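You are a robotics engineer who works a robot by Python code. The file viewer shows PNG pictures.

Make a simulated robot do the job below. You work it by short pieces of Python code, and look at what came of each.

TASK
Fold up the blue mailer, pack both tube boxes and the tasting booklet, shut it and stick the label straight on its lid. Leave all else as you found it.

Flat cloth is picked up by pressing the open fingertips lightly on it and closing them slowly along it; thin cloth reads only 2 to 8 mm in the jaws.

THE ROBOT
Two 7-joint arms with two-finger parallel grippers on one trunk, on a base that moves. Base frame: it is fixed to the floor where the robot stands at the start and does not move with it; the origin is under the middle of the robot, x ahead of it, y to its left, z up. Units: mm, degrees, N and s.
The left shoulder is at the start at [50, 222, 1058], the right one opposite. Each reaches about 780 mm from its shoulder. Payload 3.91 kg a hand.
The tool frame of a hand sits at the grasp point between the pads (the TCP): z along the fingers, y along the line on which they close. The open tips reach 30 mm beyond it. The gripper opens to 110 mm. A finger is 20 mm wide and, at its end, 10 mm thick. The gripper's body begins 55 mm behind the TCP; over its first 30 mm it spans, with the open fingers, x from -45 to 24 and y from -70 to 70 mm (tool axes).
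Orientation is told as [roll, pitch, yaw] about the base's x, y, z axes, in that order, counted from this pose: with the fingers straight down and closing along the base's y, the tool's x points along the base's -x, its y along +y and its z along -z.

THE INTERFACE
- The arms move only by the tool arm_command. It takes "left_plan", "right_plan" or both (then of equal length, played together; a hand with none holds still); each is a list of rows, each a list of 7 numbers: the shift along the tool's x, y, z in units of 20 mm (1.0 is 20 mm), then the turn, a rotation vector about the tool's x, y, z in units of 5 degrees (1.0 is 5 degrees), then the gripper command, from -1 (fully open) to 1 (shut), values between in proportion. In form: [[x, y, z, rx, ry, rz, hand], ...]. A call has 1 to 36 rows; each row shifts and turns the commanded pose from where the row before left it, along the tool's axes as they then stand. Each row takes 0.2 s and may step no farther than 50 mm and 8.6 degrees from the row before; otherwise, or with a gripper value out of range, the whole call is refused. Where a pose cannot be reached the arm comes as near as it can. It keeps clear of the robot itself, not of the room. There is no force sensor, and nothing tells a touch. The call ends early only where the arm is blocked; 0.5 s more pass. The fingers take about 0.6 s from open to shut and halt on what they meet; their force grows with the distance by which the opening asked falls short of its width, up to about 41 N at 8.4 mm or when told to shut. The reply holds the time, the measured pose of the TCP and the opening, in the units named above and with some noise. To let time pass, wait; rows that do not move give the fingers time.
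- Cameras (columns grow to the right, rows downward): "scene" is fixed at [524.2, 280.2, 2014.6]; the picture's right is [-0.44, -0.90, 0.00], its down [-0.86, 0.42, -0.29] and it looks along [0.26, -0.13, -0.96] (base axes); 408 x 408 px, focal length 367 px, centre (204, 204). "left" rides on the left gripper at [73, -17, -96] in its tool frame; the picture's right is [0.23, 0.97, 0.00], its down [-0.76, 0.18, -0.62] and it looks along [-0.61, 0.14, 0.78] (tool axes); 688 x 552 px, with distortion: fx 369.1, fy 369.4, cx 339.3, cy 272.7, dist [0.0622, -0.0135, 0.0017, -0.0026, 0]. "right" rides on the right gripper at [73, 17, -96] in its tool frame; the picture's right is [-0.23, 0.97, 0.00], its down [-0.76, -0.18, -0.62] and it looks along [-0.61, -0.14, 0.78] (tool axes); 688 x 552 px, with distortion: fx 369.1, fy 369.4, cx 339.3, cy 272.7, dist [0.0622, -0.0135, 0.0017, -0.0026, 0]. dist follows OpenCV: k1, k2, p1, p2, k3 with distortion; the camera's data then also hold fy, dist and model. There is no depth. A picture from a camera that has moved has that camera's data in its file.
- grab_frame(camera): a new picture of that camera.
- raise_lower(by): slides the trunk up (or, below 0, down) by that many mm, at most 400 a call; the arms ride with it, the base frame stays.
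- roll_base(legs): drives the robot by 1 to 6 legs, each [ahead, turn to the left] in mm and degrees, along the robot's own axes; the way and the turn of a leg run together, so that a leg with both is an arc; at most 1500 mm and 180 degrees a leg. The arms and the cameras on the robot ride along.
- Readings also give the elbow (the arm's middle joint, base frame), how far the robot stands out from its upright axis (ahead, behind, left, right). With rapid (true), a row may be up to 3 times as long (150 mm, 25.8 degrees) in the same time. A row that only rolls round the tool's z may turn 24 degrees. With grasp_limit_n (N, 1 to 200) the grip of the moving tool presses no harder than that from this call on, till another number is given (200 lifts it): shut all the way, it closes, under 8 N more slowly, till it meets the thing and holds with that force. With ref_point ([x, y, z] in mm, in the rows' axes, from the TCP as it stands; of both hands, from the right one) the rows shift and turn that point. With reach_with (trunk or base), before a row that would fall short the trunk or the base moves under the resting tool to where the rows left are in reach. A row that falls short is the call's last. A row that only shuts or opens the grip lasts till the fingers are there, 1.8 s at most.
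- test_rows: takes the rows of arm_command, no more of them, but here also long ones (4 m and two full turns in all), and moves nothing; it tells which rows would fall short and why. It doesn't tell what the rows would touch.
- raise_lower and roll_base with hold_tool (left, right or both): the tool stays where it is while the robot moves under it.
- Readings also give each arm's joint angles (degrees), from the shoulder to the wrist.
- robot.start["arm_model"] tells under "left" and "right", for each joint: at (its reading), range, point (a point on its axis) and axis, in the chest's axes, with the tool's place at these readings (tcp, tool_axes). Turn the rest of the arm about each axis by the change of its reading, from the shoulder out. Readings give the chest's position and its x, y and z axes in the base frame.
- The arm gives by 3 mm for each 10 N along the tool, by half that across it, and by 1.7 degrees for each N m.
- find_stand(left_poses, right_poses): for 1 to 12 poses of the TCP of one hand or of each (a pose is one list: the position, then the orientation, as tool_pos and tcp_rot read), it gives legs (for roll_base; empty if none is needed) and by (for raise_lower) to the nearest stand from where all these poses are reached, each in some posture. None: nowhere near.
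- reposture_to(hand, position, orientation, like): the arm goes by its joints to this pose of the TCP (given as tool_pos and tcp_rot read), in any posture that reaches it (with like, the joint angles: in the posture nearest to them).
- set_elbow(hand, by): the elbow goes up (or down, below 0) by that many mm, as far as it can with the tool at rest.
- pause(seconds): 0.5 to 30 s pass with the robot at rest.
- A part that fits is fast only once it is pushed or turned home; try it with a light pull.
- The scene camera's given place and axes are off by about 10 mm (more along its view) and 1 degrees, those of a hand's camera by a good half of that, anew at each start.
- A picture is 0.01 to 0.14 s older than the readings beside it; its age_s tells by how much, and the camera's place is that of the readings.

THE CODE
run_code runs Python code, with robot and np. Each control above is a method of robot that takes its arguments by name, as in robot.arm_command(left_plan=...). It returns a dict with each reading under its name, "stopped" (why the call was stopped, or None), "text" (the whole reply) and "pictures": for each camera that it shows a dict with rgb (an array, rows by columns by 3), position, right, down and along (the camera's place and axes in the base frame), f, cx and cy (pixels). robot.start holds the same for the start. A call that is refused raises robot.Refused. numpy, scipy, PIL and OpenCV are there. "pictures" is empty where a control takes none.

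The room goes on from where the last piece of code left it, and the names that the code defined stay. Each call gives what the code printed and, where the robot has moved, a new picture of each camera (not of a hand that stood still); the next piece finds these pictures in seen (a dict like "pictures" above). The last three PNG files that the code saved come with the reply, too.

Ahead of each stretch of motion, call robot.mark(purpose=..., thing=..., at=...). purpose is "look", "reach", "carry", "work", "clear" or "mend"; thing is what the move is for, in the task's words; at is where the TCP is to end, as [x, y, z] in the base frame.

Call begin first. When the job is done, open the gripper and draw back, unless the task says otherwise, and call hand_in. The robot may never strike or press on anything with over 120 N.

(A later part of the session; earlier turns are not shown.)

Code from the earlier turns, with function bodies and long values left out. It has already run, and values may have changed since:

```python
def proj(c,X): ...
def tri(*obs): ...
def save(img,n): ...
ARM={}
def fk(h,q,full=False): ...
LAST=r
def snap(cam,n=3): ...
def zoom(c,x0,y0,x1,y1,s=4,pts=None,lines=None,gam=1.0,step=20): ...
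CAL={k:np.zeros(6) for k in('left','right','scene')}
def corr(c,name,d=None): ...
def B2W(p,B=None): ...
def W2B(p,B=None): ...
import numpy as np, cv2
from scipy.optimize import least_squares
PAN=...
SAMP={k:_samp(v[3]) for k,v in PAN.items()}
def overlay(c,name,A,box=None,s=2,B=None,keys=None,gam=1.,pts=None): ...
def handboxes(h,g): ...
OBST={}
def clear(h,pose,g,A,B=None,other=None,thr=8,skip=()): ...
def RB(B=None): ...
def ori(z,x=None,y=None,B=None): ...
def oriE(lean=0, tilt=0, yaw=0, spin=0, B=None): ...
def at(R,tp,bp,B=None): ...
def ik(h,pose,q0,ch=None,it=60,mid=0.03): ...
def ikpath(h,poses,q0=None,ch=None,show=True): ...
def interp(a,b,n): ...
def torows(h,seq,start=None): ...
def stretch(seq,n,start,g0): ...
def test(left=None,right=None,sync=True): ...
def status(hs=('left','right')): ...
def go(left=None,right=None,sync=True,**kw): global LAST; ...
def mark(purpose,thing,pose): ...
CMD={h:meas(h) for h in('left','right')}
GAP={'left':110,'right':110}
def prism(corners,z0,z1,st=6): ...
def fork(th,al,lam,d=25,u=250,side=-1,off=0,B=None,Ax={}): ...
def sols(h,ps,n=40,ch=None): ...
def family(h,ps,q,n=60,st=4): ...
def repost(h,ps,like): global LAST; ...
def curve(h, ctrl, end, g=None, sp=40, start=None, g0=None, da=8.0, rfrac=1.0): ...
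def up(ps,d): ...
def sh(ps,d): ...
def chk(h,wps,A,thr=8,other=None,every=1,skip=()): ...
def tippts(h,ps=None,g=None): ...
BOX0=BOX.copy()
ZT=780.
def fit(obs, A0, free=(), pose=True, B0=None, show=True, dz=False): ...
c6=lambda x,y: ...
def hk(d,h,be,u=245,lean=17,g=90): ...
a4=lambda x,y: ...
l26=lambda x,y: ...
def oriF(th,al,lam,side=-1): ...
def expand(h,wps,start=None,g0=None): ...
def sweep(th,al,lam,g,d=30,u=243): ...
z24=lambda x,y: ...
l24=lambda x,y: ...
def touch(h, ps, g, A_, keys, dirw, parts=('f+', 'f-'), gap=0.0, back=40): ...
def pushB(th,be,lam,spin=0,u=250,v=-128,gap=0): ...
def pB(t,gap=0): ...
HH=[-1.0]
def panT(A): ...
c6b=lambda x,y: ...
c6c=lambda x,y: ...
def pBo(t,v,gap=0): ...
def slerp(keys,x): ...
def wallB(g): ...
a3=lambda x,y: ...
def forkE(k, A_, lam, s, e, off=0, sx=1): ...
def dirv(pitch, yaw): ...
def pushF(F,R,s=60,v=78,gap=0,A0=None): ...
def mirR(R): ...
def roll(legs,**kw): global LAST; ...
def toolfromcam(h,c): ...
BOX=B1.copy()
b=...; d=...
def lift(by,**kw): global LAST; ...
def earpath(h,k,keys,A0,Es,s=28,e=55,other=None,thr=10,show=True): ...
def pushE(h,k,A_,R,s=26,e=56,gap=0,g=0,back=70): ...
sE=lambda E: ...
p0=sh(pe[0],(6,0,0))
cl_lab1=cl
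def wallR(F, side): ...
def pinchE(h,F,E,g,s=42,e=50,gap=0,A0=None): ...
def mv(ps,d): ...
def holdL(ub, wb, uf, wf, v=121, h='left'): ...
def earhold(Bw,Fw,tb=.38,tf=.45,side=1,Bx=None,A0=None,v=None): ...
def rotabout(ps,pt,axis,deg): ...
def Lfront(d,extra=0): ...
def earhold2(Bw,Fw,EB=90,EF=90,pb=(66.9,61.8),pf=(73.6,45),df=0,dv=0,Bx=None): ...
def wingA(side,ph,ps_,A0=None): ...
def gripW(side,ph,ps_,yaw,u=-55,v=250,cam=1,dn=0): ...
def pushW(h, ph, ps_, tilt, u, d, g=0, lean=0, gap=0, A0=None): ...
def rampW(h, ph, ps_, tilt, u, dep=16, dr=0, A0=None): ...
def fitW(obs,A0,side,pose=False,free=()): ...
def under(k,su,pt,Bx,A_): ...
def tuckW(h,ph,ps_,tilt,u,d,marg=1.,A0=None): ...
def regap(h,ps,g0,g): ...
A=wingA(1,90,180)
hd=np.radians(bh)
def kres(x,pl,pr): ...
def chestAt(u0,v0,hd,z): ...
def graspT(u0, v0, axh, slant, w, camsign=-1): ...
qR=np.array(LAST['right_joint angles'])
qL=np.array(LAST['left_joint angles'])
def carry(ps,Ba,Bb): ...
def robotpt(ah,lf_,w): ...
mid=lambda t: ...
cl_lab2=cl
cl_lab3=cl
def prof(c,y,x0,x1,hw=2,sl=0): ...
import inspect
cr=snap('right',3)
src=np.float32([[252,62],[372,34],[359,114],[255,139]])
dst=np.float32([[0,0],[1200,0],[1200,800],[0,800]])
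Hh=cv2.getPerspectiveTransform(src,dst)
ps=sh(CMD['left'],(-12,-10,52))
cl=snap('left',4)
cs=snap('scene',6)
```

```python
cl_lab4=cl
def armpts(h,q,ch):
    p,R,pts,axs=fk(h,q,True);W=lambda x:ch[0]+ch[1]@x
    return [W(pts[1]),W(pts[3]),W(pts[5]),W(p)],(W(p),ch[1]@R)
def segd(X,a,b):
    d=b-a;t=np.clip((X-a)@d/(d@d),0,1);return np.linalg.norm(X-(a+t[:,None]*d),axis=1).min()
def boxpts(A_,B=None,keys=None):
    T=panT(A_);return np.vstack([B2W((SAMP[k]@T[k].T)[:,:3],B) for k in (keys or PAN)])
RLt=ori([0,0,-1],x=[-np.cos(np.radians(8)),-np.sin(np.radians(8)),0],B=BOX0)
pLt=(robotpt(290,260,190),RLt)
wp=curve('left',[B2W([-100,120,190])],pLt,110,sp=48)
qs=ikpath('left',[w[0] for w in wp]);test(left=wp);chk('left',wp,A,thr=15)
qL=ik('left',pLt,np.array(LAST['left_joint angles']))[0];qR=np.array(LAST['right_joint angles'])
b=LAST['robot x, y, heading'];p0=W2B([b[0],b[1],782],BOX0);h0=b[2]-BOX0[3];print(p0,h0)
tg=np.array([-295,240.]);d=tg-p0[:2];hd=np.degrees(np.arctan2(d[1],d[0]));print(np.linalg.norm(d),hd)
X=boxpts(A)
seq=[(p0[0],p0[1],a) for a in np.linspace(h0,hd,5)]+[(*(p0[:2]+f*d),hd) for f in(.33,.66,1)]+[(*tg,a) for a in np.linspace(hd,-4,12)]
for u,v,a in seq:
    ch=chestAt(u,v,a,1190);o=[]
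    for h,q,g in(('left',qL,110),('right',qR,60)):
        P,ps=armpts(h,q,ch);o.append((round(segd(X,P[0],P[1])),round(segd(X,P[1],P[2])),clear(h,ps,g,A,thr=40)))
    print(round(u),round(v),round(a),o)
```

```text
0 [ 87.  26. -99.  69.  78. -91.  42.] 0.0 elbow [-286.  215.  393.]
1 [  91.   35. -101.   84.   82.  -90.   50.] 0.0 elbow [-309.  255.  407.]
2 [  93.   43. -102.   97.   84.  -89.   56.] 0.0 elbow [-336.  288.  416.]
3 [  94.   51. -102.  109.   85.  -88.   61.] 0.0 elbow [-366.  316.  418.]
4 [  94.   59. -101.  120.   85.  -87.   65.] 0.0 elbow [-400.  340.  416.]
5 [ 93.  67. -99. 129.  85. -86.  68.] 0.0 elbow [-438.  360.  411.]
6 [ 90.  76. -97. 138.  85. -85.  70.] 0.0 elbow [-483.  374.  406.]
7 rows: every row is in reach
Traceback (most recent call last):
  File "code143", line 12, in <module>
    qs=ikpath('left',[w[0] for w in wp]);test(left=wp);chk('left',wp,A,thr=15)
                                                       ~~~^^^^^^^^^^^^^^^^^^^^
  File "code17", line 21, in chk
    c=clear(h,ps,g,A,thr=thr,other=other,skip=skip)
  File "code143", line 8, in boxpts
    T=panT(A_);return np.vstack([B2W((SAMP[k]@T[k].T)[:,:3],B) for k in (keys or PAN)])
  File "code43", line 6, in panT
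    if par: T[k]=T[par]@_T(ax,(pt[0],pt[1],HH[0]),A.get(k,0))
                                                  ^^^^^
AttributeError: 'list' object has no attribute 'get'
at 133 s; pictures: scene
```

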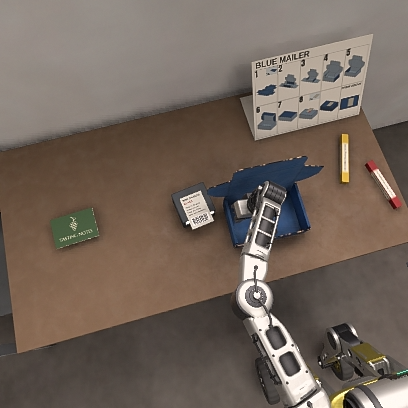

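```python
import linecache,dis
print(clear.__code__.co_filename,clear.__code__.co_firstlineno)
fn=clear.__code__.co_filename
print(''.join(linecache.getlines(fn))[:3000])
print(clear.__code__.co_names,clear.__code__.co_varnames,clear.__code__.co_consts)
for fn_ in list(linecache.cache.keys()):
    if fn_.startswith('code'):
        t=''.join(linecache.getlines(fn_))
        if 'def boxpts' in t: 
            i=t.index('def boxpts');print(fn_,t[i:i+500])
dis.dis(clear)
```

```text
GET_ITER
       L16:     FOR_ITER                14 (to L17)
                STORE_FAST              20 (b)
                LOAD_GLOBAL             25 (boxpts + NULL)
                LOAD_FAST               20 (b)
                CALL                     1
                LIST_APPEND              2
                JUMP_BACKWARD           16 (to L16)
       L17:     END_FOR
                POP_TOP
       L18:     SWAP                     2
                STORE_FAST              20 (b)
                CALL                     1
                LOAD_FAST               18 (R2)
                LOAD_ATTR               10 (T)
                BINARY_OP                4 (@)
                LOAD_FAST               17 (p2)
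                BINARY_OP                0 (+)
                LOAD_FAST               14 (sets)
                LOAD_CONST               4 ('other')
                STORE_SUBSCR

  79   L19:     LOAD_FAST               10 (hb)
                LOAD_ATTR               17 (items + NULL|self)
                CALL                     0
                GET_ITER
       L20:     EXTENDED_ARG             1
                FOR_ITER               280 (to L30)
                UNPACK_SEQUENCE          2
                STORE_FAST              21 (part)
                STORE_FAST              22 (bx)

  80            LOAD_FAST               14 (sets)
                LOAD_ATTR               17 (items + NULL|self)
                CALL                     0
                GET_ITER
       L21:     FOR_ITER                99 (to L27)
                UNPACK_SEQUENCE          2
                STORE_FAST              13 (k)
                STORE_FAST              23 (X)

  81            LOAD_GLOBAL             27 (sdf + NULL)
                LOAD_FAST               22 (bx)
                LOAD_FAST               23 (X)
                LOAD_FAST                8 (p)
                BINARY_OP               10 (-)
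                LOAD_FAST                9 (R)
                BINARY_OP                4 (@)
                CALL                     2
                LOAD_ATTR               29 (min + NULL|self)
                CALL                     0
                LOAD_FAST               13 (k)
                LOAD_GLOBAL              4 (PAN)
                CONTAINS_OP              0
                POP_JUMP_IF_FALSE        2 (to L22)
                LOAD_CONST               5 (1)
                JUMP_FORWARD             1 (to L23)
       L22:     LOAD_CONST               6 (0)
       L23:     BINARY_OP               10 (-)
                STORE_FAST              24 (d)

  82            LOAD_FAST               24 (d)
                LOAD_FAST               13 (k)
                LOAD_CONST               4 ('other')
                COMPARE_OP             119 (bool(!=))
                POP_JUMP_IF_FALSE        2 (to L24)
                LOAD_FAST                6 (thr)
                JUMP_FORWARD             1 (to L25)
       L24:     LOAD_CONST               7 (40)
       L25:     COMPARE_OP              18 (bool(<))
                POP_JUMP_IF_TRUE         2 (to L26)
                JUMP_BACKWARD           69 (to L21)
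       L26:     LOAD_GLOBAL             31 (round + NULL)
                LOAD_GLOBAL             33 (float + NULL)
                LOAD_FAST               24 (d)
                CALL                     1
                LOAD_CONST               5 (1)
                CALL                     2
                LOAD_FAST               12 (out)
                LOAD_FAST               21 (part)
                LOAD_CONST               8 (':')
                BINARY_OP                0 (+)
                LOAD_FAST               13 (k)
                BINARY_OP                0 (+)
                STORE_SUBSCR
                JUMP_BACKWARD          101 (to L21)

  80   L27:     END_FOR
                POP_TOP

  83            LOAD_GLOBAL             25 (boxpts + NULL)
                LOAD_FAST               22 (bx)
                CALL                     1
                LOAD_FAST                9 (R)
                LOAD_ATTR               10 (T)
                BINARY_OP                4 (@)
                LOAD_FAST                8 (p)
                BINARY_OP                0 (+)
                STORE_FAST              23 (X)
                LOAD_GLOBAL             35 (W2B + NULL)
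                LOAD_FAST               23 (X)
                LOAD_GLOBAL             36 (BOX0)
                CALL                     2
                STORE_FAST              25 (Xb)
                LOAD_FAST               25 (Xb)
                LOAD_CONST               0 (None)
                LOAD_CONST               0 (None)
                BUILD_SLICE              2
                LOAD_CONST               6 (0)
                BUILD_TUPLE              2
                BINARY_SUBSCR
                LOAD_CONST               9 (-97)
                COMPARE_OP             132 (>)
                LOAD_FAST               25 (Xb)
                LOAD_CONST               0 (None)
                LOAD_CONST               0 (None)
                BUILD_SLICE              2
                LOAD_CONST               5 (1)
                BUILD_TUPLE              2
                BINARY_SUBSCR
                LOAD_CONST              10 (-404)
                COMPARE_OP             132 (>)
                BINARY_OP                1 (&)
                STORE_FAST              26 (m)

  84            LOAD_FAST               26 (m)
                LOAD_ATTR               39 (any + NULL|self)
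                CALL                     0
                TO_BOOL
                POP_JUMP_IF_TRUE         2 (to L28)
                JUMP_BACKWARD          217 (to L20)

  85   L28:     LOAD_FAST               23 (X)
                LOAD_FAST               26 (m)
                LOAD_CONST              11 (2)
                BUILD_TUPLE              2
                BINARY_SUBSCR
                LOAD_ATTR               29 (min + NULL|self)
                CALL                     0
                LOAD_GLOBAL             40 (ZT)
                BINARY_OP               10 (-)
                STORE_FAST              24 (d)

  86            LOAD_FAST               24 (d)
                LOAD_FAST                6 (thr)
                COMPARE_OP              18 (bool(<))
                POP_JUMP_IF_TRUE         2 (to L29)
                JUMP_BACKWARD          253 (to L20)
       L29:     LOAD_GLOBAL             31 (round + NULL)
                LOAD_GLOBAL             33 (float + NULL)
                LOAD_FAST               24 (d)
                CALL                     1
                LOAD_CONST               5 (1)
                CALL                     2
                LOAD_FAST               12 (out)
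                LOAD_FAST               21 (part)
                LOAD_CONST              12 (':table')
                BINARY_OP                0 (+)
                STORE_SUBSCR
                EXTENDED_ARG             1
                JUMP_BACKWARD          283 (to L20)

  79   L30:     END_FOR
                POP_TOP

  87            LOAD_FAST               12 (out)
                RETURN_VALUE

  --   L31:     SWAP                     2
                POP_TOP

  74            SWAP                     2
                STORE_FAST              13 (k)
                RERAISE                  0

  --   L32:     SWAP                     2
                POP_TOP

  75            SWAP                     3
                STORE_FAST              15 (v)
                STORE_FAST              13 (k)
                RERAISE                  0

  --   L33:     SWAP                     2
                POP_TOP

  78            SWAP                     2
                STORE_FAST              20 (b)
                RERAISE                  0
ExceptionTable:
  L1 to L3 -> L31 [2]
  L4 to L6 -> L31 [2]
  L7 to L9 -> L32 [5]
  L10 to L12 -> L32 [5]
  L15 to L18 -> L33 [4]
at 133 s; pictures: none, as the robot has not moved
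```

```python
def boxpts(bx):
    out=[]
    for lo,hi in bx:
        ax=[np.linspace(l,h_,max(2,int(np.ceil((h_-l)/12))+1)) for l,h_ in zip(lo,hi)]
        G=np.stack(np.meshgrid(*ax,indexing='ij'),-1).reshape(-1,3)
        out.append(G[(np.isclose(G,lo)|np.isclose(G,hi)).any(1)])
    return np.vstack(out)
def panpts(A_,B=None,keys=None):
    T=panT(A_);return np.vstack([B2W((SAMP[k]@T[k].T)[:,:3],B) for k in (keys or PAN)])
chk('left',wp,A,thr=15)
qL=ik('left',pLt,np.array([90,76,-97,138,85,-85,70.]))[0];qR=np.array(LAST['right_joint angles'])
b=LAST['robot x, y, heading'];p0=W2B([b[0],b[1],782],BOX0);h0=b[2]-BOX0[3];print(p0,h0)
tg=np.array([-295,240.]);d=tg-p0[:2];hd=np.degrees(np.arctan2(d[1],d[0]));print(np.linalg.norm(d),hd)
X=panpts(A)
seq=[(p0[0],p0[1],a) for a in np.linspace(h0,hd,5)]+[(*(p0[:2]+f*d),hd) for f in(.33,.66,1)]+[(*tg,a) for a in np.linspace(hd,-4,12)]
for u,v,a in seq:
    ch=chestAt(u,v,a,1190);o=[]
    for h,q,g in(('left',qL,110),('right',qR,60)):
        P,ps=armpts(h,q,ch);o.append((round(segd(X,P[0],P[1])),round(segd(X,P[1],P[2])),clear(h,ps,g,A,thr=40)))
    print(round(u),round(v),round(a),o)
```

```text
[-476.01266621   -1.87121555    0.        ] 1.140744867443379
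302.104733892053 53.18938793844989
-476 -2 1 [(553, 380, {}), (599, 438, {})]
-476 -2 14 [(615, 432, {}), (553, 369, {})]
-476 -2 27 [(659, 498, {}), (477, 319, {})]
-476 -2 40 [(701, 571, {}), (371, 290, {})]
-476 -2 53 [(738, 645, {}), (282, 260, {})]
-416 78 53 [(688, 620, {}), (197, 185, {})]
-357 158 53 [(644, 611, {}), (121, 120, {})]
-295 240 53 [(612, 619, {}), (86, 86, {})]
-295 240 53 [(612, 619, {}), (86, 86, {})]
-295 240 48 [(603, 599, {}), (91, 91, {})]
-295 240 43 [(593, 579, {}), (111, 104, {'body:lid': 37.8, 'body:T': 38.0, 'body:Dl': 40.0})]
-295 240 38 [(583, 558, {}), (143, 119, {'body:lid': 38.4, 'body:T': 37.8})]
-295 240 32 [(572, 537, {}), (182, 133, {})]
-295 240 27 [(560, 515, {}), (225, 138, {})]
-295 240 22 [(548, 489, {}), (269, 146, {})]
-295 240 17 [(535, 457, {}), (304, 156, {})]
-295 240 12 [(522, 425, {}), (343, 170, {})]
-295 240 6 [(508, 393, {}), (383, 187, {})]
-295 240 1 [(495, 362, {}), (406, 210, {})]
-295 240 -4 [(481, 332, {}), (426, 237, {})]
at 133 s; pictures: none, as the robot has not moved
```

```python
print(ARM['left']['rng'].tolist(),ARM['right']['rng'].tolist(),HH,ZT)
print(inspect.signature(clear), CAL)
ims=[]
for c in (cl_lab1,cl_lab2,cl_lab3,cl_lab4):
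    cc=corr(c,'left');p=proj(cc,B2W([200,335,55],BOX0))[0];print(W2B(c['position'],BOX0).round(),p.round())
    x0=int(np.clip(p[0]-120,0,688-240));y0=int(np.clip(p[1]-120,0,552-240));ims.append(zoom(c,x0,y0,x0+240,y0+240,3))
save(np.vstack([np.hstack(ims[:2]),np.hstack(ims[2:])]),'lab.png')
```

```text
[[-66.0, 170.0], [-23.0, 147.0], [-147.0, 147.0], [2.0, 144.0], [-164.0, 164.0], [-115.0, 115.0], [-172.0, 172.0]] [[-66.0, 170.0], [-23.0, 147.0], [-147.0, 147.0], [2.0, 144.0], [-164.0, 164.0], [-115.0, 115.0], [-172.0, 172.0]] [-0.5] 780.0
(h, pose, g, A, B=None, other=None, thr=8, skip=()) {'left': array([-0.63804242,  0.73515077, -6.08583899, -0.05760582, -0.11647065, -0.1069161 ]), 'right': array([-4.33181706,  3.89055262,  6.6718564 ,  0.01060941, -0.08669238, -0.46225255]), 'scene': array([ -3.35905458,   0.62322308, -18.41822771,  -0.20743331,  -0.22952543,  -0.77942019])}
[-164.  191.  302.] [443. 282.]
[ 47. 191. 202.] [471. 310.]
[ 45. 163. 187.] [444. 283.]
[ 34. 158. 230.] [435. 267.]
at 133 s; pictures: lab.png
```

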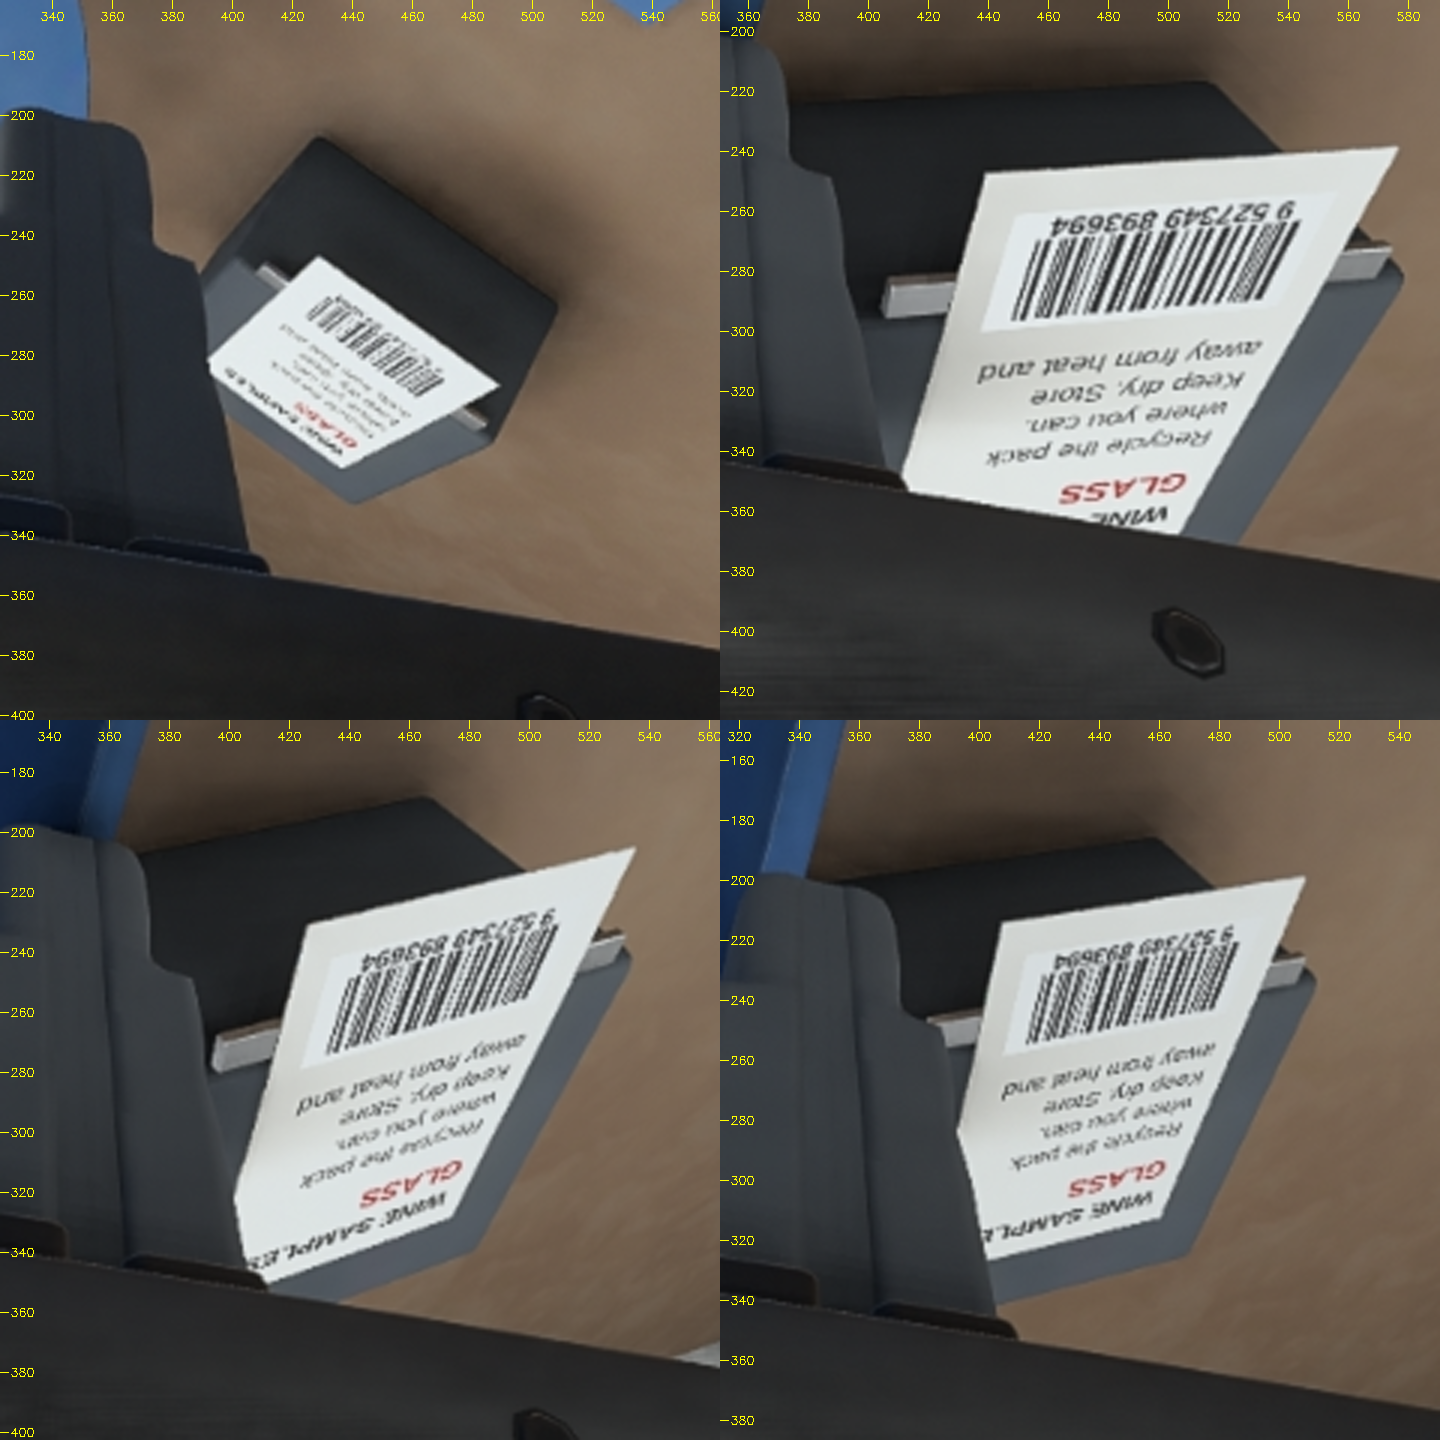

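```python
CS=[corr(c,'left') for c in (cl_lab1,cl_lab2,cl_lab3,cl_lab4)];org=[]
for cc in CS:
    p=proj(cc,B2W([200,335,55],BOX0))[0];org.append((int(np.clip(p[0]-120,0,448)),int(np.clip(p[1]-120,0,312))))
off=[(0,0),(720,0),(0,720),(720,720)]
def T_(d): 
    X,e=tri(*[(CS[i],org[i][0]+(x-off[i][0]+.5)/3-.5,org[i][1]+(y-off[i][1]+.5)/3-.5) for i,(x,y) in d.items()]);return W2B(X,BOX0),np.round(e,1)
P={'nr':{0:(318,256),1:(985,173),2:(306,924),3:(1002,923)},'nl':{0:(501,385),1:(1398,146),2:(637,847),3:(1305,877)},'fl':{0:(343,467),2:(452,1217),3:(1162,1217)},
'dtnl':{0:(493,442),1:(1404,274),2:(632,958),3:(1316,982)},'dtfl':{0:(355,504),2:(475,1250),3:(1190,1253)},'dbnl':{0:(558,305),1:(1210,82),2:(428,796),3:(1158,837)},'barl':{0:(485,430),1:(1391,262),2:(625,948),3:(1305,968)}}
LB={}
for k,d in P.items(): LB[k],e=T_(d);print(k,LB[k].round(1),e)
print(LB['nl']-LB['nr'],np.linalg.norm(LB['nl']-LB['nr']),LB['fl']-LB['nl'],np.linalg.norm(LB['fl']-LB['nl']))
```

```text
nr [135.4 277.3  76.1] [0.9 0.7 1.1 1.1]
nl [127.6 352.5  73.8] [1.1 0.3 1.1 1.3]
fl [236.1 365.2  75.5] [1.9 1.4 1. ]
dtnl [157.8 376.3  72.1] [1.3 0.3 1.  1.3]
dtfl [259.2 388.5  73.1] [2.  1.1 1.2]
dbnl [155.8 373.7   4.8] [1.4 0.7 1.2 1.3]
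barl [153.  368.7  73.7] [1.4 0.6 1.  1.6]
[-7.75658933 75.19398097 -2.29027786] 75.62767235267924 [108.41651086  12.73428168   1.68186359] 109.17477008320682
at 133 s; pictures: none, as the robot has not moved
```

```python
def onpan(A_,key,tip,z,x,B=None,tp=(0,0,30)):
    T=panT(A_)[key];Rw=RB(B)@T[:3,:3];z=np.array(z,float);z/=np.linalg.norm(z);x=np.array(x,float);x-=z*(x@z);x/=np.linalg.norm(x)
    R=Rw@np.c_[x,np.cross(z,x),z];p=B2W((T@np.r_[tip,1])[:3],B);return (p-R@np.array(tp,float),R)
def flapP(h,A_,lam=15,s=106,d=50,back=0,B=None):
    sg=1 if h=='left' else -1;l=np.radians(lam)
    return onpan(A_,'Dl' if sg>0 else 'Dr',(159.5+s,sg*(114.5+d),-1),(-np.cos(l),-sg*np.sin(l),0),(-np.sin(l),sg*np.cos(l),0),B,tp=(0,0,30+back))
def tuckP(A_,d=40,ov=20,mu=0,back=0,B=None):
    m=np.radians(mu);return onpan(A_,'T',(313+d,-111+ov,-1),(np.sin(m),np.cos(m),0),(-np.cos(m),np.sin(m),0),B,tp=(0,0,30+back))
def AA(phi=None,D=None,T=None,base=None):
    a=dict(A if base is None else base)
    if phi is not None:a['lid']=phi+90-a['B']
    if D is not None:a['Dl']=a['Dr']=D
    if T is not None:a['T']=T
    return a
def labP(u0,v0,w,hd,pitch,cam=1,B=None):
    B=BOX0 if B is None else B
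    z=np.array([np.cos(np.radians(hd))*np.cos(np.radians(pitch)),np.sin(np.radians(hd))*np.cos(np.radians(pitch)),-np.sin(np.radians(pitch))])
    return at(ori(z,x=cam*np.array([-np.sin(np.radians(hd)),np.cos(np.radians(hd)),0]),B=B),(0,0,30),[u0,v0,w],B=B)
def inbox(u,v,axh,slant,w,camsign=-1):
    p=W2B(B2W([u,v,0]),BOX0);return graspT(p[0],p[1],axh+BOX[3]-BOX0[3],slant,w,camsign)
def seqs():
    R=[graspT(252,-250,-21,15,4),graspT(200,-100,30,15,130),inbox(8,0,90,15,6),graspT(120,-346,9,0,4),inbox(-42,0,90,0,6),
       flapP('right',AA(0,0),back=60),flapP('right',AA(0,0)),flapP('right',AA(0,50)),flapP('right',AA(0,100)),flapP('right',AA(42,100)),
       tuckP(AA(42,90,0),back=40),tuckP(AA(42,90,0)),tuckP(AA(45,90,50)),tuckP(AA(55,90,98)),tuckP(AA(76,90,98)),tuckP(AA(76,90,98),back=40)]
    L=[graspT(264.5,752,90,15,0),graspT(200,400,90,15,130),inbox(0,0,90,15,26),flapP('left',AA(0,0),back=60),flapP('left',AA(0,0)),flapP('left',AA(0,50)),flapP('left',AA(0,100)),flapP('left',AA(42,100)),
       at(oriE(30,0,0,0),(0,0,30),[-50,0,82]),labP(110,313,72,6,8),labP(150,317,72,6,8),labP(-40,0,95,0,8,B=BOX)]
    return L,R
def score(u,v,hd,z,show=False):
    ch=chestAt(u,v,hd,z);o=[]
    for h,S,q in zip(('left','right'),seqs(),(qL,qR)):
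        prev=None;worst=0;mm=99;r=[]
        for ps in S:
            for pp in ([ps] if prev is None else interp(prev,ps,3)): q,e=ik(h,pp,q,ch)
            prev=ps;rg=ARM[h]['rng'];m=np.minimum(q-rg[:,0],rg[:,1]-q);P,_=armpts(h,q,ch)
            if show: print(h,q.round(),round(e,1),'elbow',W2B(P[1],BOX0).round(),'wrist',W2B(P[2],BOX0).round())
            r.append(f'{e:.0f}!' if e>1 else f'{m.min():.0f}')
        o.append(' '.join(r))
    return o
import time;t0=time.time()
for st in [(-295,240,-4,1190),(-295,240,-4,1120),(-295,240,-4,1040),(-340,200,-4,1120),(-400,150,-3,1120),(-400,150,-3,1190)]: print(st,score(*st))
print(time.time()-t0)
```

```text
(-295, 240, -4, 1190) ['19 20 1 323! 341! 448! 64! 22 7 34 38 17', '41 44 50 41 35 23 32 39 31 4 58! 47! 1 4 7 6']
(-295, 240, -4, 1120) ['39 19 4 473! 491! 33 34 12 16 56! 22! 23!', '51 35 44 38 31 18 27 35 29 45! 119! 109! 4! 1! 2 1']
(-295, 240, -4, 1040) ['31 17 4 448! 464! 40 29 14 16 1 1 27!', '41 27 40 29 30 11 20 28 25 81! 40 40 37 41 45 39']
(-340, 200, -4, 1120) ['35! 19 10 468! 490! 40 33 16 26 1 25 25', '39 35 44 37 33 18 26 36 30 5 97! 82! 5 6 8 6']
(-400, 150, -3, 1120) ['116! 21 12 424! 455! 42 33 21 31 21 34 28', '14! 36 37 34 33 16 24 35 31 19 80! 66! 14 13 14 12']
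(-400, 150, -3, 1190) ['140! 28 5 486! 817! 1015! 848! 871! 919! 935! 952! 892!', '38! 43 33 6 31 22 29 40 33 25 45! 34! 15 15 16 15']
24.219025373458862
at 133 s; pictures: none, as the robot has not moved
```

```python
ch=chestAt(-295,240,-4,1100)
def showsols(h,ps,ch,n=14):
    for q in sols(h,ps,n,ch):
        P,_=armpts(h,q,ch);print('   ',q.round(),'elbow',W2B(P[1],BOX0).round())
L,R=seqs()
print('shoulders',W2B(armpts('left',qL,ch)[0][0],BOX0).round(),W2B(armpts('right',qR,ch)[0][0],BOX0).round())
for i in (2,4,6,7,10,11):
    print('L',i);showsols('left',L[i],ch)
for i in (6,9,11,14):
    print('R',i);showsols('right',R[i],ch)
```

```text
shoulders [-231.  458.  318.] [-266.   15.  318.]
L 2
    [  81.  -18.  -95.   54. -100.   98.  -16.] elbow [ 33. 326. 273.]
    [  63.  -21.  -66.   54.   44. -113.  156.] elbow [  5. 316. 204.]
L 4
    [ 117.   24. -117.   80.  -53.   69.  137.] elbow [ 30. 542. 437.]
    [ 88.  26. -72.  80.  94. -94. -33.] elbow [ 53. 549. 317.]
L 6
    [101.  14. -88.  94. -94.  94. -89.] elbow [ 60. 490. 376.]
    [ 130.    6. -123.   95.  -64.   64.  -95.] elbow [  3. 455. 503.]
    [  95.   14.  -81.   95.   81. -100.   90.] elbow [ 64. 487. 348.]
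L 7
    [ 105.    2. -116.  128. -135.  101.  -37.] elbow [ 58. 425. 385.]
    [  93.    6. -108.  128.   36. -109.  133.] elbow [ 67. 448. 329.]
    [  6. -13. -52. 128. -48. -97.  38.] elbow [-197.  374.   34.]
L 10
    [ -9.   9. -40. 123. 114.  58. 150.] elbow [-261.  493.   23.]
    [-18.  -3. -31. 123. -69. -44. -37.] elbow [-306.  438.   30.]
    [ 25.  30. -75. 123. -51. -92.  -8.] elbow [-105.  579.   76.]
L 11
    [-15. -19. -58. 102. -90. -57. -29.] elbow [-299.  350.   49.]
    [ -2. -13. -66. 102. 100.  71. 152.] elbow [-240.  375.   32.]
    [ 16.  -7. -78. 102. -66. -89. -22.] elbow [-153.  396.   37.]
R 6
    [ 115.   47. -115.   77.  -58.   82.  113.] elbow [ -82. -205.  402.]
    [  84.   47.  -65.   77.   95. -102.  -60.] elbow [ -66. -206.  305.]
    [-56. 138.  48.  77. 133. -75. -72.] elbow [ -84. -190.  437.]
    [ 122.  -19.  128.   77. -116.  -86. -136.] elbow [-11.  77. 461.]
R 9
R 11
    [  97.   77. -116.  102.    6.   68.   27.] elbow [-203. -277.  319.]
    [ 17.  30.  13. 102. 123. -96. -98.] elbow [-186. -146.   80.]
    [ -46.  141.   -6.  102. -131.  -88.  169.] elbow [-102. -187.  463.]
    [ 27.  70. -31. 102. -18.  70.  49.] elbow [-222. -266.  226.]
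R 14
    [  2.  31.   6.  91. -58.  96. -78.] elbow [-249. -143.   66.]
    [  3.  28.   9.  91. 119. -99. 103.] elbow [-246. -131.   59.]
    [  46.   70.  -82.   91.   -4.   71. -119.] elbow [-198. -264.  236.]
    [  85.   65. -134.   91. -163.  -72.   45.] elbow [-148. -258.  293.]
at 133 s; pictures: none, as the robot has not moved
```

```python
def tuckP(h,A_,d=40,ov=20,mu=0,back=0,B=None,cam=-1):
    sg=1 if h=='left' else -1;m=np.radians(mu)
    return onpan(A_,'T',(313+d,sg*(111-ov),-1),(np.sin(m),-sg*np.cos(m),0),(cam*np.cos(m),cam*sg*np.sin(m),0),B,tp=(0,0,30+back))
def runseq(h,S,q,ch,show=False,n=3):
    prev=None;r=[]
    for ps in S:
        for pp in ([ps] if prev is None else interp(prev,ps,n)): q,e=ik(h,pp,q,ch)
        prev=ps;rg=ARM[h]['rng'];m=np.minimum(q-rg[:,0],rg[:,1]-q);P,_=armpts(h,q,ch)
        if show: print('  ',h,q.round(),round(e,1),'elbow',W2B(P[1],BOX0).round(),'wrist',W2B(P[2],BOX0).round())
        r.append(f'{e:.0f}!' if e>1 else f'{m.min():.0f}(j{m.argmin()+1})')
    return ' '.join(r),q
for st in [(-295,240,-4,1190),(-285,250,-4,1190),(-285,250,-4,1120),(-280,250,-8,1120),(-285,250,-4,1060)]:
    ch=chestAt(*st)
    print(st,'R',runseq('right',[graspT(252,-250,-21,15,4),graspT(200,-100,30,15,130),inbox(8,0,90,15,6),graspT(120,-346,9,0,4),inbox(-42,0,90,0,6)],qR,ch)[0])
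    for sl in (0,8,15):
        print('    L',sl,runseq('left',[graspT(100,600,45,0,150,-1)if 0 else graspT(100,600,135,0,150,1),graspT(264.5,752,90,sl,0,1),graspT(200,400,90,sl,130,1),inbox(0,15,90,sl,26,1)],qL,ch)[0])
```

```text
(-295, 240, -4, 1190) R 41(j4) 44(j6) 50(j6) 41(j4) 35(j6)
    L 0 31(j6) 22! 498! 421!
    L 8 31(j6) 9! 420! 353!
    L 15 31(j6) 20(j4) 22(j6) 5(j2)
(-285, 250, -4, 1190) R 44(j4) 44(j6) 49(j4) 41(j4) 35(j6)
    L 0 29(j4) 7! 30(j6) 17(j2)
    L 8 29(j4) 24(j4) 25(j6) 10(j2)
    L 15 29(j4) 33(j4) 22(j6) 3(j2)
(-285, 250, -4, 1120) R 51(j6) 36(j6) 42(j4) 38(j6) 31(j6)
    L 0 20(j6) 30(j4) 26(j6) 19(j2)
    L 8 20(j6) 40(j6) 22(j6) 12(j2)
    L 15 20(j6) 40(j6) 19(j6) 6(j2)
(-280, 250, -8, 1120) R 50(j4) 35(j6) 44(j6) 37(j6) 32(j6)
    L 0 19(j6) 40(j6) 25(j6) 24(j2)
    L 8 19(j6) 41(j6) 21(j6) 17(j2)
    L 15 19(j6) 41(j6) 18(j6) 11(j2)
(-285, 250, -4, 1060) R 43(j6) 29(j6) 38(j4) 32(j6) 29(j4)
    L 0 11(j6) 32(j6) 23(j6) 19(j2)
    L 8 11(j6) 34(j6) 20(j6) 12(j2)
    L 15 11(j6) 34(j6) 17(j6) 6(j2)
at 133 s; pictures: none, as the robot has not moved
```

```python
def S2seq(cam=-1,lcam=1):
    L=[graspT(0,300,135,0,300,1),flapP('left',AA(0,0),back=60),flapP('left',AA(0,0)),flapP('left',AA(0,50)),flapP('left',AA(0,100)),flapP('left',AA(42,100)),
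       tuckP('left',AA(42,90,0),back=40,cam=cam),tuckP('left',AA(45,90,50),cam=cam),tuckP('left',AA(55,90,98),cam=cam),tuckP('left',AA(76,90,98),cam=cam),
       labP(90,311,72,6,8,lcam),labP(150,317,72,6,8,lcam),labP(-40,0,95,0,8,lcam,B=BOX)]
    R=[graspT(0,-50,45,0,300,-1),flapP('right',AA(0,0),back=60),flapP('right',AA(0,0)),flapP('right',AA(0,50)),flapP('right',AA(0,100)),flapP('right',AA(42,100)),at(oriE(30,0,0,0),(0,0,30),[-50,0,82])]
    return L,R
for st in [(-440,260,-4,1190),(-440,260,-4,1100),(-440,260,-4,1020),(-490,263,-4,1100)]:
    ch=chestAt(*st);L,R=S2seq()
    print(st);print('  L',runseq('left',L,qL,ch,show=st[3]==1100 and st[0]==-440)[0]);print('  R',runseq('right',R,qR,ch,show=st[3]==1100 and st[0]==-440)[0])
```

```text
(-440, 260, -4, 1190)
  L 21(j6) 24! 25! 419! 444! 159! 3(j7) 188! 371! 1103! 1095! 1145! 1084!
  R 14(j6) 38! 34! 39(j6) 36(j6) 31(j4) 42(j6)
(-440, 260, -4, 1100)
   left [ 120.   22.  -93.   84.  116. -101.   23.] 0.0 elbow [-123.  554.  457.] wrist [ -0. 300. 520.]
   left [103.   0. -91.  18. 110. -96. -68.] 34.5 elbow [-88. 438. 387.] wrist [179. 349. 452.]
   left [ 98.  -1. -89.  18. 107. -91. -68.] 27.9 elbow [-84. 429. 358.] wrist [185. 333. 395.]
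   left [ 99. -22. -90.   3.  97. -96. -88.] 275.7 elbow [-122.  328.  360.] wrist [136. 203. 402.]
   left [ 97. -22. -92.   3.  92. -87. -34.] 249.3 elbow [-120.  328.  349.] wrist [138. 203. 380.]
   left [ 146.  -22. -146.  101.   75.  -25. -171.] 192.0 elbow [-219.  343.  533.] wrist [-86. 197. 322.]
   left [  97.   37. -121.   79. -150.  -55. -162.] 0.0 elbow [-116.  623.  339.] wrist [ 93. 461. 224.]
   left [  73.   35.  -89.   76. -163.  -52. -171.] 159.4 elbow [-121.  614.  244.] wrist [ 88. 426. 180.]
   left [  70.   19.  -86.   40. -163.  -87. -171.] 354.4 elbow [-99. 534. 222.] wrist [156. 428. 140.]
   left [  68.   13.  -93.   29. -163.  -93. -171.] 429.8 elbow [-100.  502.  207.] wrist [153. 421.  95.]
   left [  98.   -0. -146.  107. -162.   99. -120.] 0.1 elbow [-81. 442. 343.] wrist [-127.  288.  103.]
   left [  98.    2. -146.   97. -163.   88. -123.] 5.2 elbow [-80. 453. 343.] wrist [-67. 290. 105.]
   left [  93.  -22. -133.   82. -156.   91. -136.] 0.0 elbow [-115.  333.  320.] wrist [-140.  121.  126.]
  L 14(j6) 35! 28! 276! 249! 192! 10(j7) 159! 354! 430! 1(j3) 5! 1(j2)
   right [ 121.   47.  -98.   83.  110. -107.  -12.] 0.0 elbow [-239. -183.  429.] wrist [ -0. -50. 520.]
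   right [ 104.   12.  -95.    3.  110. -104.  -97.] 51.6 elbow [-128.  -31.  386.] wrist [ 139. -118.  453.]
   right [ 98.  11. -92.   3. 107. -99. -97.] 39.5 elbow [-121.  -25.  358.] wrist [ 152. -108.  397.]
   right [  88.  -22.  -99.    3.   93. -112. -134.] 495.3 elbow [-133.  143.  306.] wrist [143. 226. 297.]
   right [  87.  -22.  -95.    3.   91. -103. -123.] 596.5 elbow [-133.  144.  304.] wrist [143. 226. 293.]
   right [ 149.    8. -146.  134.    3.  -39. -171.] 282.1 elbow [-245.  -10.  562.] wrist [-164.  133.  325.]
   right [ 146.  -16. -146.  116.  -11.   -2. -152.] 225.6 elbow [-233.  114.  544.] wrist [-122.  219.  299.]
  R 8(j6) 52! 39! 495! 597! 282! 226!
(-440, 260, -4, 1020)
  L 7(j6) 55! 42! 26(j6) 14(j2) 31(j6) 60(j2) 54(j2) 47(j2) 46(j2) 22(j2) 29(j2) 11(j2)
  R 4(j6) 70! 51! 23(j6) 25(j6) 22(j4) 35(j6)
(-490, 263, -4, 1100)
  L 13(j6) 78! 73! 8! 17! 229! 14(j7) 144! 335! 922! 1118! 1169! 1109!
  R 8(j6) 94! 83! 4! 564! 295! 214!
at 133 s; pictures: none, as the robot has not moved
```

```python
def runseq(h,S,q,ch,show=False,n=3):
    prev=None;r=[]
    for ps in S:
        for pp in ([ps] if prev is None else interp(prev,ps,n)):
            q2,e=ik(h,pp,q,ch)
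            if e<3:q=q2
        prev=ps;rg=ARM[h]['rng'];m=np.minimum(q2-rg[:,0],rg[:,1]-q2);P,_=armpts(h,q2,ch)
        if show: print('  ',h,q2.round(),round(e,1),'elbow',W2B(P[1],BOX0).round(),'wrist',W2B(P[2],BOX0).round())
        r.append(f'{e:.0f}!' if e>1 else f'{m.min():.0f}(j{m.argmin()+1})')
    return ' '.join(r),q
def S2seq(cam=-1,lcam=1,ly=-25):
    L=[graspT(0,300,135,0,200,1),flapP('left',AA(0,0),back=60),flapP('left',AA(0,0)),flapP('left',AA(0,50)),flapP('left',AA(0,100)),flapP('left',AA(42,100)),
       tuckP('left',AA(42,90,0),back=40,cam=cam),tuckP('left',AA(45,90,50),cam=cam),tuckP('left',AA(55,90,98),cam=cam),tuckP('left',AA(76,90,98),cam=cam),
       labP(90,311,72,6+ly,8,lcam),labP(150,317,72,6+ly,8,lcam),labP(-40,0,95,ly,8,lcam,B=BOX)]
    R=[graspT(0,-50,45,0,200,-1),flapP('right',AA(0,0),back=60),flapP('right',AA(0,0)),flapP('right',AA(0,50)),flapP('right',AA(0,100)),flapP('right',AA(42,100)),at(oriE(30,0,0,0),(0,0,30),[-50,0,82])]
    return L,R
for st in [(-285,250,-4,1120),(-330,253,-4,1120),(-375,256,-4,1120),(-375,256,-4,1190),(-375,256,-4,1060)]:
    ch=chestAt(*st);L,R=S2seq();sh_=st==(-375,256,-4,1120)
    print(st);print('  L',runseq('left',L,qL,ch,show=sh_)[0]);print('  R',runseq('right',R,qR,ch,show=sh_)[0])
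```

```text
(-285, 250, -4, 1120)
  L 15(j4) 27(j6) 33(j6) 37(j6) 31(j6) 11(j6) 5(j7) 24(j3) 24(j3) 23(j3) 11(j4) 17(j4) 29(j4)
  R 13(j4) 19(j6) 27(j6) 34(j6) 29(j6) 61! 5(j4)
(-330, 253, -4, 1120)
  L 24(j4) 26(j6) 31(j6) 37(j6) 30(j6) 15(j6) 1(j7) 22(j3) 23(j3) 22(j3) 16(j4) 24(j4) 34(j4)
  R 14(j6) 18(j6) 25(j6) 35(j6) 30(j6) 2(j4) 13(j4)
(-375, 256, -4, 1120)
   left [106.  30. -92. 111. 105. -91.  40.] 0.0 elbow [-43. 585. 410.] wrist [ -0. 300. 420.]
   left [102.  12. -88.  45. 108. -92. -54.] 0.0 elbow [-20. 496. 399.] wrist [217. 340. 456.]
   left [ 96.  12. -88.  48. 104. -87. -52.] 0.0 elbow [-15. 495. 368.] wrist [216. 325. 398.]
   left [ 99.  20. -92.  77.  93. -79.  19.] 0.0 elbow [-22. 535. 381.] wrist [132. 291. 398.]
   left [103.   7. -97.  72.  89. -85.  76.] 0.0 elbow [-19. 466. 400.] wrist [104. 205. 398.]
   left [  92.    9. -110.  113.   32.  -94.  125.] 0.0 elbow [-13. 478. 343.] wrist [-82. 215. 246.]
   left [ 112.   34. -146.   96. -124.  -58.  171.] 14.2 elbow [-58. 610. 419.] wrist [ 94. 456. 228.]
   left [  95.   38. -127.   98. -137.  -44.  122.] 0.0 elbow [-54. 626. 346.] wrist [ 72. 422. 185.]
   left [  86.   36. -125.   90. -140.  -47.   61.] 0.0 elbow [-49. 614. 308.] wrist [ 76. 422. 132.]
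   left [  78.   33. -125.   84. -139.  -50.   35.] 0.0 elbow [-48. 600. 273.] wrist [ 67. 422.  77.]
   left [ 33.  45. -81. 122. -45. -62.   3.] 0.0 elbow [-172.  661.  152.] wrist [-116.  382.  103.]
   left [ 36.  43. -76. 113. -40. -52.   4.] 0.0 elbow [-157.  653.  155.] wrist [-56. 388. 103.]
   left [ 36.  11. -80. 105. -39. -63. -14.] 0.0 elbow [-132.  499.  100.] wrist [-114.  212.  126.]
  L 24(j6) 23(j6) 28(j6) 36(j6) 30(j2) 21(j6) 14! 20(j3) 22(j3) 22(j3) 22(j4) 31(j4) 34(j2)
   right [ 100.   63.  -87.  111.   99. -100.   -0.] 0.0 elbow [-215. -235.  367.] wrist [ -0. -50. 420.]
   right [ 103.   28.  -92.   31.  108. -101.  -85.] 0.0 elbow [ -90. -110.  398.] wrist [ 192. -133.  456.]
   right [ 97.  31. -91.  41. 107. -93. -80.] 0.0 elbow [ -94. -126.  369.] wrist [ 193. -118.  398.]
   right [ 98.  48. -92.  80.  97. -81.  -9.] 0.0 elbow [-150. -192.  369.] wrist [113. -76. 398.]
   right [102.  42. -95.  90.  86. -84.  57.] 0.0 elbow [-130. -170.  383.] wrist [ 94.  13. 398.]
   right [ 76.  62. -97. 133.  14. -72.  97.] 0.0 elbow [-215. -234.  298.] wrist [-92.  22. 246.]
   right [ 79.  39. -92. 121.  49. -83.  84.] 0.0 elbow [-121. -160.  293.] wrist [-42. 116. 273.]
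  R 15(j6) 14(j6) 22(j6) 34(j6) 31(j6) 11(j4) 23(j4)
(-375, 256, -4, 1190)
  L 28(j6) 29(j6) 34(j6) 40(j6) 30(j2) 20(j6) 1(j7) 21(j3) 22(j3) 21(j3) 35(j4) 44(j4) 33(j2)
  R 22(j6) 21(j6) 28(j6) 40(j6) 34(j6) 18(j4) 28(j4)
(-375, 256, -4, 1060)
  L 20(j6) 16(j6) 23(j6) 33(j6) 27(j6) 24(j6) 44(j4) 41(j4) 47(j4) 45(j2) 13(j4) 23(j4) 28(j2)
  R 10(j6) 3! 15(j6) 29(j6) 28(j6) 8(j4) 21(j4)
at 133 s; pictures: none, as the robot has not moved
```

```python
def legsim(p,h,legs,n=8):
    out=[];p=np.array(p,float)
    for a,t in legs:
        for i in range(n):
            hm=np.radians(h+t/n/2);p=p+a/n*np.array([np.cos(hm),np.sin(hm)]);h+=t/n;out.append((p[0],p[1],h))
    return out
tg=np.array([-280,252,-7.])
f=lambda x:np.array(legsim(p0[:2],h0,[(0,x[0]),(x[1],0),(110,x[2])])[-1])-tg
x=least_squares(f,[60,230,-68]).x;legs=[(0,x[0]),(x[1],0),(110,x[2])];print(x)
X=panpts(A);worst=999
for u,v,a in legsim(p0[:2],h0,legs):
    ch=chestAt(u,v,a,1190)
    for h,q,g in(('left',qL,110),('right',qR,60)):
        P,ps=armpts(h,q,ch);d=min(segd(X,P[0],P[1]),segd(X,P[1],P[2]));worst=min(worst,d);c=clear(h,ps,g,A,thr=30)
        if c: print(round(u),round(v),round(a),h,c)
print('arm axis to box',worst)
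```

```text
[ 61.83998587 230.50720561 -69.98073074]
arm axis to box 108.78089103108483
at 133 s; pictures: none, as the robot has not moved
```

```python
mark('clear','blue mailer',pLt)
go(left=wp)
mark('reach','yellow tube box',graspT(252,-250,-21,15,4))
r=roll(legs)
b=LAST['robot x, y, heading'];print(W2B([b[0],b[1],782],BOX0),b[2]-BOX0[3]);status()
cs=snap('scene',8);cl=snap('left',3);cr=snap('right',3)
save(overlay(cs,'scene',A,(150,110,408,330),4.5),'s.png')
```

```text
Traceback (most recent call last):
  File "code154", line 2, in <module>
    go(left=wp)
    ~~^^^^^^^^^
TypeError: seqs() takes 0 positional arguments but 3 were given
at 133 s; pictures: none, as the robot has not moved
```

```python
import types
def gnames(co):
    s={i.argval for i in dis.get_instructions(co) if i.opname=='LOAD_GLOBAL'}
    for c_ in co.co_consts:
        if isinstance(c_,types.CodeType): s|=gnames(c_)
    return s
mine={'armpts','segd','boxpts','panpts','onpan','flapP','tuckP','AA','labP','inbox','seqs','score','showsols','runseq','S2seq','legsim','T_','P','LB','CS','org','off','L','R','X','f','x','b','d','hd','tg','seq','ch','ims','src','dst','Hh','wp','qs','qL','qR','p0','h0','t0','st','sl','c','cc','p','x0','y0','k','e','n','names','fn','t','i','u','v','a','o','h','q','g','ps','legs','worst','sh_','pLt','RLt'}
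for k_,v_ in list(globals().items()):
    if isinstance(v_,types.FunctionType) and v_.__code__.co_filename.startswith('code') and int(v_.__code__.co_filename[4:])<139:
        s_=gnames(v_.__code__)&mine
        if s_: print(k_,v_.__code__.co_filename,s_)
def brief(fn): print(fn.__name__,' '.join(f"{i.opname.lower().replace('load_','').replace('fast','f').replace('global','g')}:{i.argrepr}" for i in dis.get_instructions(fn)))
brief(go);print();brief(test)
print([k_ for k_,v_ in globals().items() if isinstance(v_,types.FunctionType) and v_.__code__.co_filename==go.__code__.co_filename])
```

```text
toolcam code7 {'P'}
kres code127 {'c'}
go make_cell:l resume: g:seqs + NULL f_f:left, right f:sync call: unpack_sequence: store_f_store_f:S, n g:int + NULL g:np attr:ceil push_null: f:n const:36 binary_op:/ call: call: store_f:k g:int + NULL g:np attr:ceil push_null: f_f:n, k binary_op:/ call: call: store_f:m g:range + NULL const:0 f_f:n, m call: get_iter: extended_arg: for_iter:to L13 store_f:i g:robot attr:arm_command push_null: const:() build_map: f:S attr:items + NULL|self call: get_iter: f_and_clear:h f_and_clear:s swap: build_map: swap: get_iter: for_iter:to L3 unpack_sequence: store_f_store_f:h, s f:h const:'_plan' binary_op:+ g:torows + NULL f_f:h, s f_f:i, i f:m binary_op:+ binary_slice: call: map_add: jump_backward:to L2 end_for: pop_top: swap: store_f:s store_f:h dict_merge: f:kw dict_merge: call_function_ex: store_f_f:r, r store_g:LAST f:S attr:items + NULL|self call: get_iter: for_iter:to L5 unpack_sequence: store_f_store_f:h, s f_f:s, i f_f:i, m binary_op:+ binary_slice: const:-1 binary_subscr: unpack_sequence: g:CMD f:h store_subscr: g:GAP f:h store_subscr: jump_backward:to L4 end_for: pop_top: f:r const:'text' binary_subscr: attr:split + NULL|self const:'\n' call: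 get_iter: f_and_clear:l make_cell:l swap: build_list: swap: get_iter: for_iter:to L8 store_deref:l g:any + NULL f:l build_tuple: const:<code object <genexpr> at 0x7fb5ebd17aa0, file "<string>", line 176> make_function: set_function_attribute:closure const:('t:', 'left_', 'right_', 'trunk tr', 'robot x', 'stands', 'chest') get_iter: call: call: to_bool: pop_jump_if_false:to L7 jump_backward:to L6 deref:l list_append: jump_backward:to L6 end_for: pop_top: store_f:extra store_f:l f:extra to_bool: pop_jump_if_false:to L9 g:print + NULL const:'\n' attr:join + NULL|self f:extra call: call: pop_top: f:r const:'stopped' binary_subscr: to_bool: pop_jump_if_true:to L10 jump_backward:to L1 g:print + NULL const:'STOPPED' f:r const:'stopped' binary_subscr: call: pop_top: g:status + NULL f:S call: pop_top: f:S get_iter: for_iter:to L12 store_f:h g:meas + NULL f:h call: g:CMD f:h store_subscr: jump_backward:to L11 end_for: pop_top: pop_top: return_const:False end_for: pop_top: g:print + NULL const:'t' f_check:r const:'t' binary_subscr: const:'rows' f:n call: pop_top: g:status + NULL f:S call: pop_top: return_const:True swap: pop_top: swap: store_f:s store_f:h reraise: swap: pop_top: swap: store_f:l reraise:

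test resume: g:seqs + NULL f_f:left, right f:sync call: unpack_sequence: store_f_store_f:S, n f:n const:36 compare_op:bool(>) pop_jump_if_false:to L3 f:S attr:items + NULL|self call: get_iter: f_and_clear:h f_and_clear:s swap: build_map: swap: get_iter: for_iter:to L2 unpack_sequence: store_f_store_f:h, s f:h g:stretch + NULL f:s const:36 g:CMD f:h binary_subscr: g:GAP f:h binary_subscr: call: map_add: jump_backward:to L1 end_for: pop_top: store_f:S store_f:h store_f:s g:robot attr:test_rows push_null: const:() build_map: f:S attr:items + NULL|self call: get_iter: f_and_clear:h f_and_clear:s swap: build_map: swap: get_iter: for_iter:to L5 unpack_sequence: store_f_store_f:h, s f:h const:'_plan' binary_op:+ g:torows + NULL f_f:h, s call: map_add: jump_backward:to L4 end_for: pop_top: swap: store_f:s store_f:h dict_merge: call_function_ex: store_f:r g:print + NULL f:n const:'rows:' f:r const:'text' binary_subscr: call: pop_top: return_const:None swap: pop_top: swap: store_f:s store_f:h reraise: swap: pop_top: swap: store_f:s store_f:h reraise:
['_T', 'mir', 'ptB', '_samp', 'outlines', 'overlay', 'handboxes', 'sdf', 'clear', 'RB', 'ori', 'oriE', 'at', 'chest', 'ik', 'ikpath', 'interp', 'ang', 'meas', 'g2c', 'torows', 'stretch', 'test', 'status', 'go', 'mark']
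at 133 s; pictures: none, as the robot has not moved
```

```python
def seqs(left,right,sync):
    S={h:expand(h,w) for h,w in(('left',left),('right',right)) if w}
    n=max(len(s) for s in S.values())
    for h,s in S.items():
        if len(s)<n: S[h]=stretch(s,n,CMD[h],GAP[h]) if sync else s+[s[-1]]*(n-len(s))
    return S,n
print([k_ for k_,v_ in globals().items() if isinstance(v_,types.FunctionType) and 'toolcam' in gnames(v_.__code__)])
S_,n_=seqs(wp,[(up(CMD['right'],10),None,-2)],True);print(n_,{h:len(s) for h,s in S_.items()},np.round(torows('right',S_['right']),2))
print(np.round(torows('left',S_['left']),2));test(left=wp)
KEEP={k_:v_ for k_,v_ in globals().items() if isinstance(v_,types.FunctionType)};print(sorted(KEEP))
```

```text
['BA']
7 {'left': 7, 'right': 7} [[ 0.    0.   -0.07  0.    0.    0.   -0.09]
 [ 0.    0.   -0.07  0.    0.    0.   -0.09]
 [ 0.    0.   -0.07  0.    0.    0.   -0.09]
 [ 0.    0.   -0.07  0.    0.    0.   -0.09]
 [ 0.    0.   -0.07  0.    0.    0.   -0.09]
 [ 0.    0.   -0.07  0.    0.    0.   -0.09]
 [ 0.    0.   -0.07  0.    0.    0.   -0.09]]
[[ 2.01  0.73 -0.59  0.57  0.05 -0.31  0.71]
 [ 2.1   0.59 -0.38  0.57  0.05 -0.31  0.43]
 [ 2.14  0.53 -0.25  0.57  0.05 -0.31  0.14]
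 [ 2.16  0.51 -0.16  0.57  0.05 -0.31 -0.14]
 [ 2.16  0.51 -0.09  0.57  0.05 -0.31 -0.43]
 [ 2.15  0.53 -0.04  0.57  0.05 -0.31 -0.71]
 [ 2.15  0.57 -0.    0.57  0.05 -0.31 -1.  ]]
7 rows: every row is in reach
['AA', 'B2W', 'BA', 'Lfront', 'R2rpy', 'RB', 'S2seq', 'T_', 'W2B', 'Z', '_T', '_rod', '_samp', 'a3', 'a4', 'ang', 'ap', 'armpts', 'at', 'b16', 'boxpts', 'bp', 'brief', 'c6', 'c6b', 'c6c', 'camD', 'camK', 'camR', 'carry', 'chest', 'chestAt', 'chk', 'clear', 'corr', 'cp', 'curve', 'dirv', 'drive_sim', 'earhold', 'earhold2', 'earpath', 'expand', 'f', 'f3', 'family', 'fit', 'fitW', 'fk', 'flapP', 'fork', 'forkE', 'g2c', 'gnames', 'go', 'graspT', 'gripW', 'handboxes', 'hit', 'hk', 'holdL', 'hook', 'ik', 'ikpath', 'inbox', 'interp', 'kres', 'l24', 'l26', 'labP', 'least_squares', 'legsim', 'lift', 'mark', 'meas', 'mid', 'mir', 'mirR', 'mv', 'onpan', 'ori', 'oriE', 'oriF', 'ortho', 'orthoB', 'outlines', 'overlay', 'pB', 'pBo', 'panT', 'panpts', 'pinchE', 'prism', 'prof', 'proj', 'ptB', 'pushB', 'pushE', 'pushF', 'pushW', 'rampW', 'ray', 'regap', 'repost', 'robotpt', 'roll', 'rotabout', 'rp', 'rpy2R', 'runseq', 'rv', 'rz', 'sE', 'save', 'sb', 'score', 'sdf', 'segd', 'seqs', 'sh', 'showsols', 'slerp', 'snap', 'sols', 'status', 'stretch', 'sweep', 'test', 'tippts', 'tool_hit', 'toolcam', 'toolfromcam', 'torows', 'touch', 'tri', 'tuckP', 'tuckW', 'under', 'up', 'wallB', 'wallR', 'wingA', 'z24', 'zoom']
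at 133 s; pictures: scene
```

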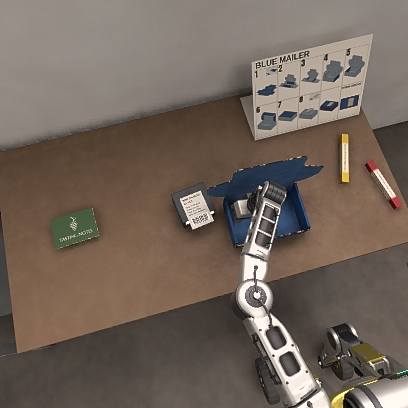

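```python
mark('clear','blue mailer',pLt)
go(left=wp)
mark('reach','yellow tube box',graspT(252,-250,-21,15,4))
r=roll(legs)
b=LAST['robot x, y, heading'];print(W2B([b[0],b[1],782],BOX0),b[2]-BOX0[3]);status()
cs=snap('scene',8);cl=snap('left',3);cr=snap('right',3)
save(overlay(cs,'scene',A,(150,110,408,330),4.5),'s.png')
```

```text
left joints allow a turn about the tool's z of: [240.0, -100.0]
t 134.4 rows 7
left tcpB [-318.2  138.6  190.2] meas-cmd [-1.2 -0.9  0.2] rot [-0.1 -0.2  0.1] g 109.9 q [86.6, 76.3, -93.7, 138.7, 84.0, -85.9, 70.0]
stopped None t 142.0 [355.9, 168.4, -16.5] [349.0, 293.0, 567.0, 566.0]
[-284.91864144  251.09975847    0.        ] -7.05925513255662
left tcpB [-99.1 364.5 190. ] meas-cmd [0. 0. 0.] rot [0. 0. 0.] g 109.9 q [86.5, 76.2, -93.5, 138.4, 84.2, -86.0, 69.8]
right tcpB [-124.4 -160.2  185.9] meas-cmd [0. 0. 0.] rot [0. 0. 0.] g 59.5 q [77.4, 75.2, -84.5, 135.5, 83.1, -87.7, 66.8]
at 142 s; pictures: scene, right, left, s.png
```

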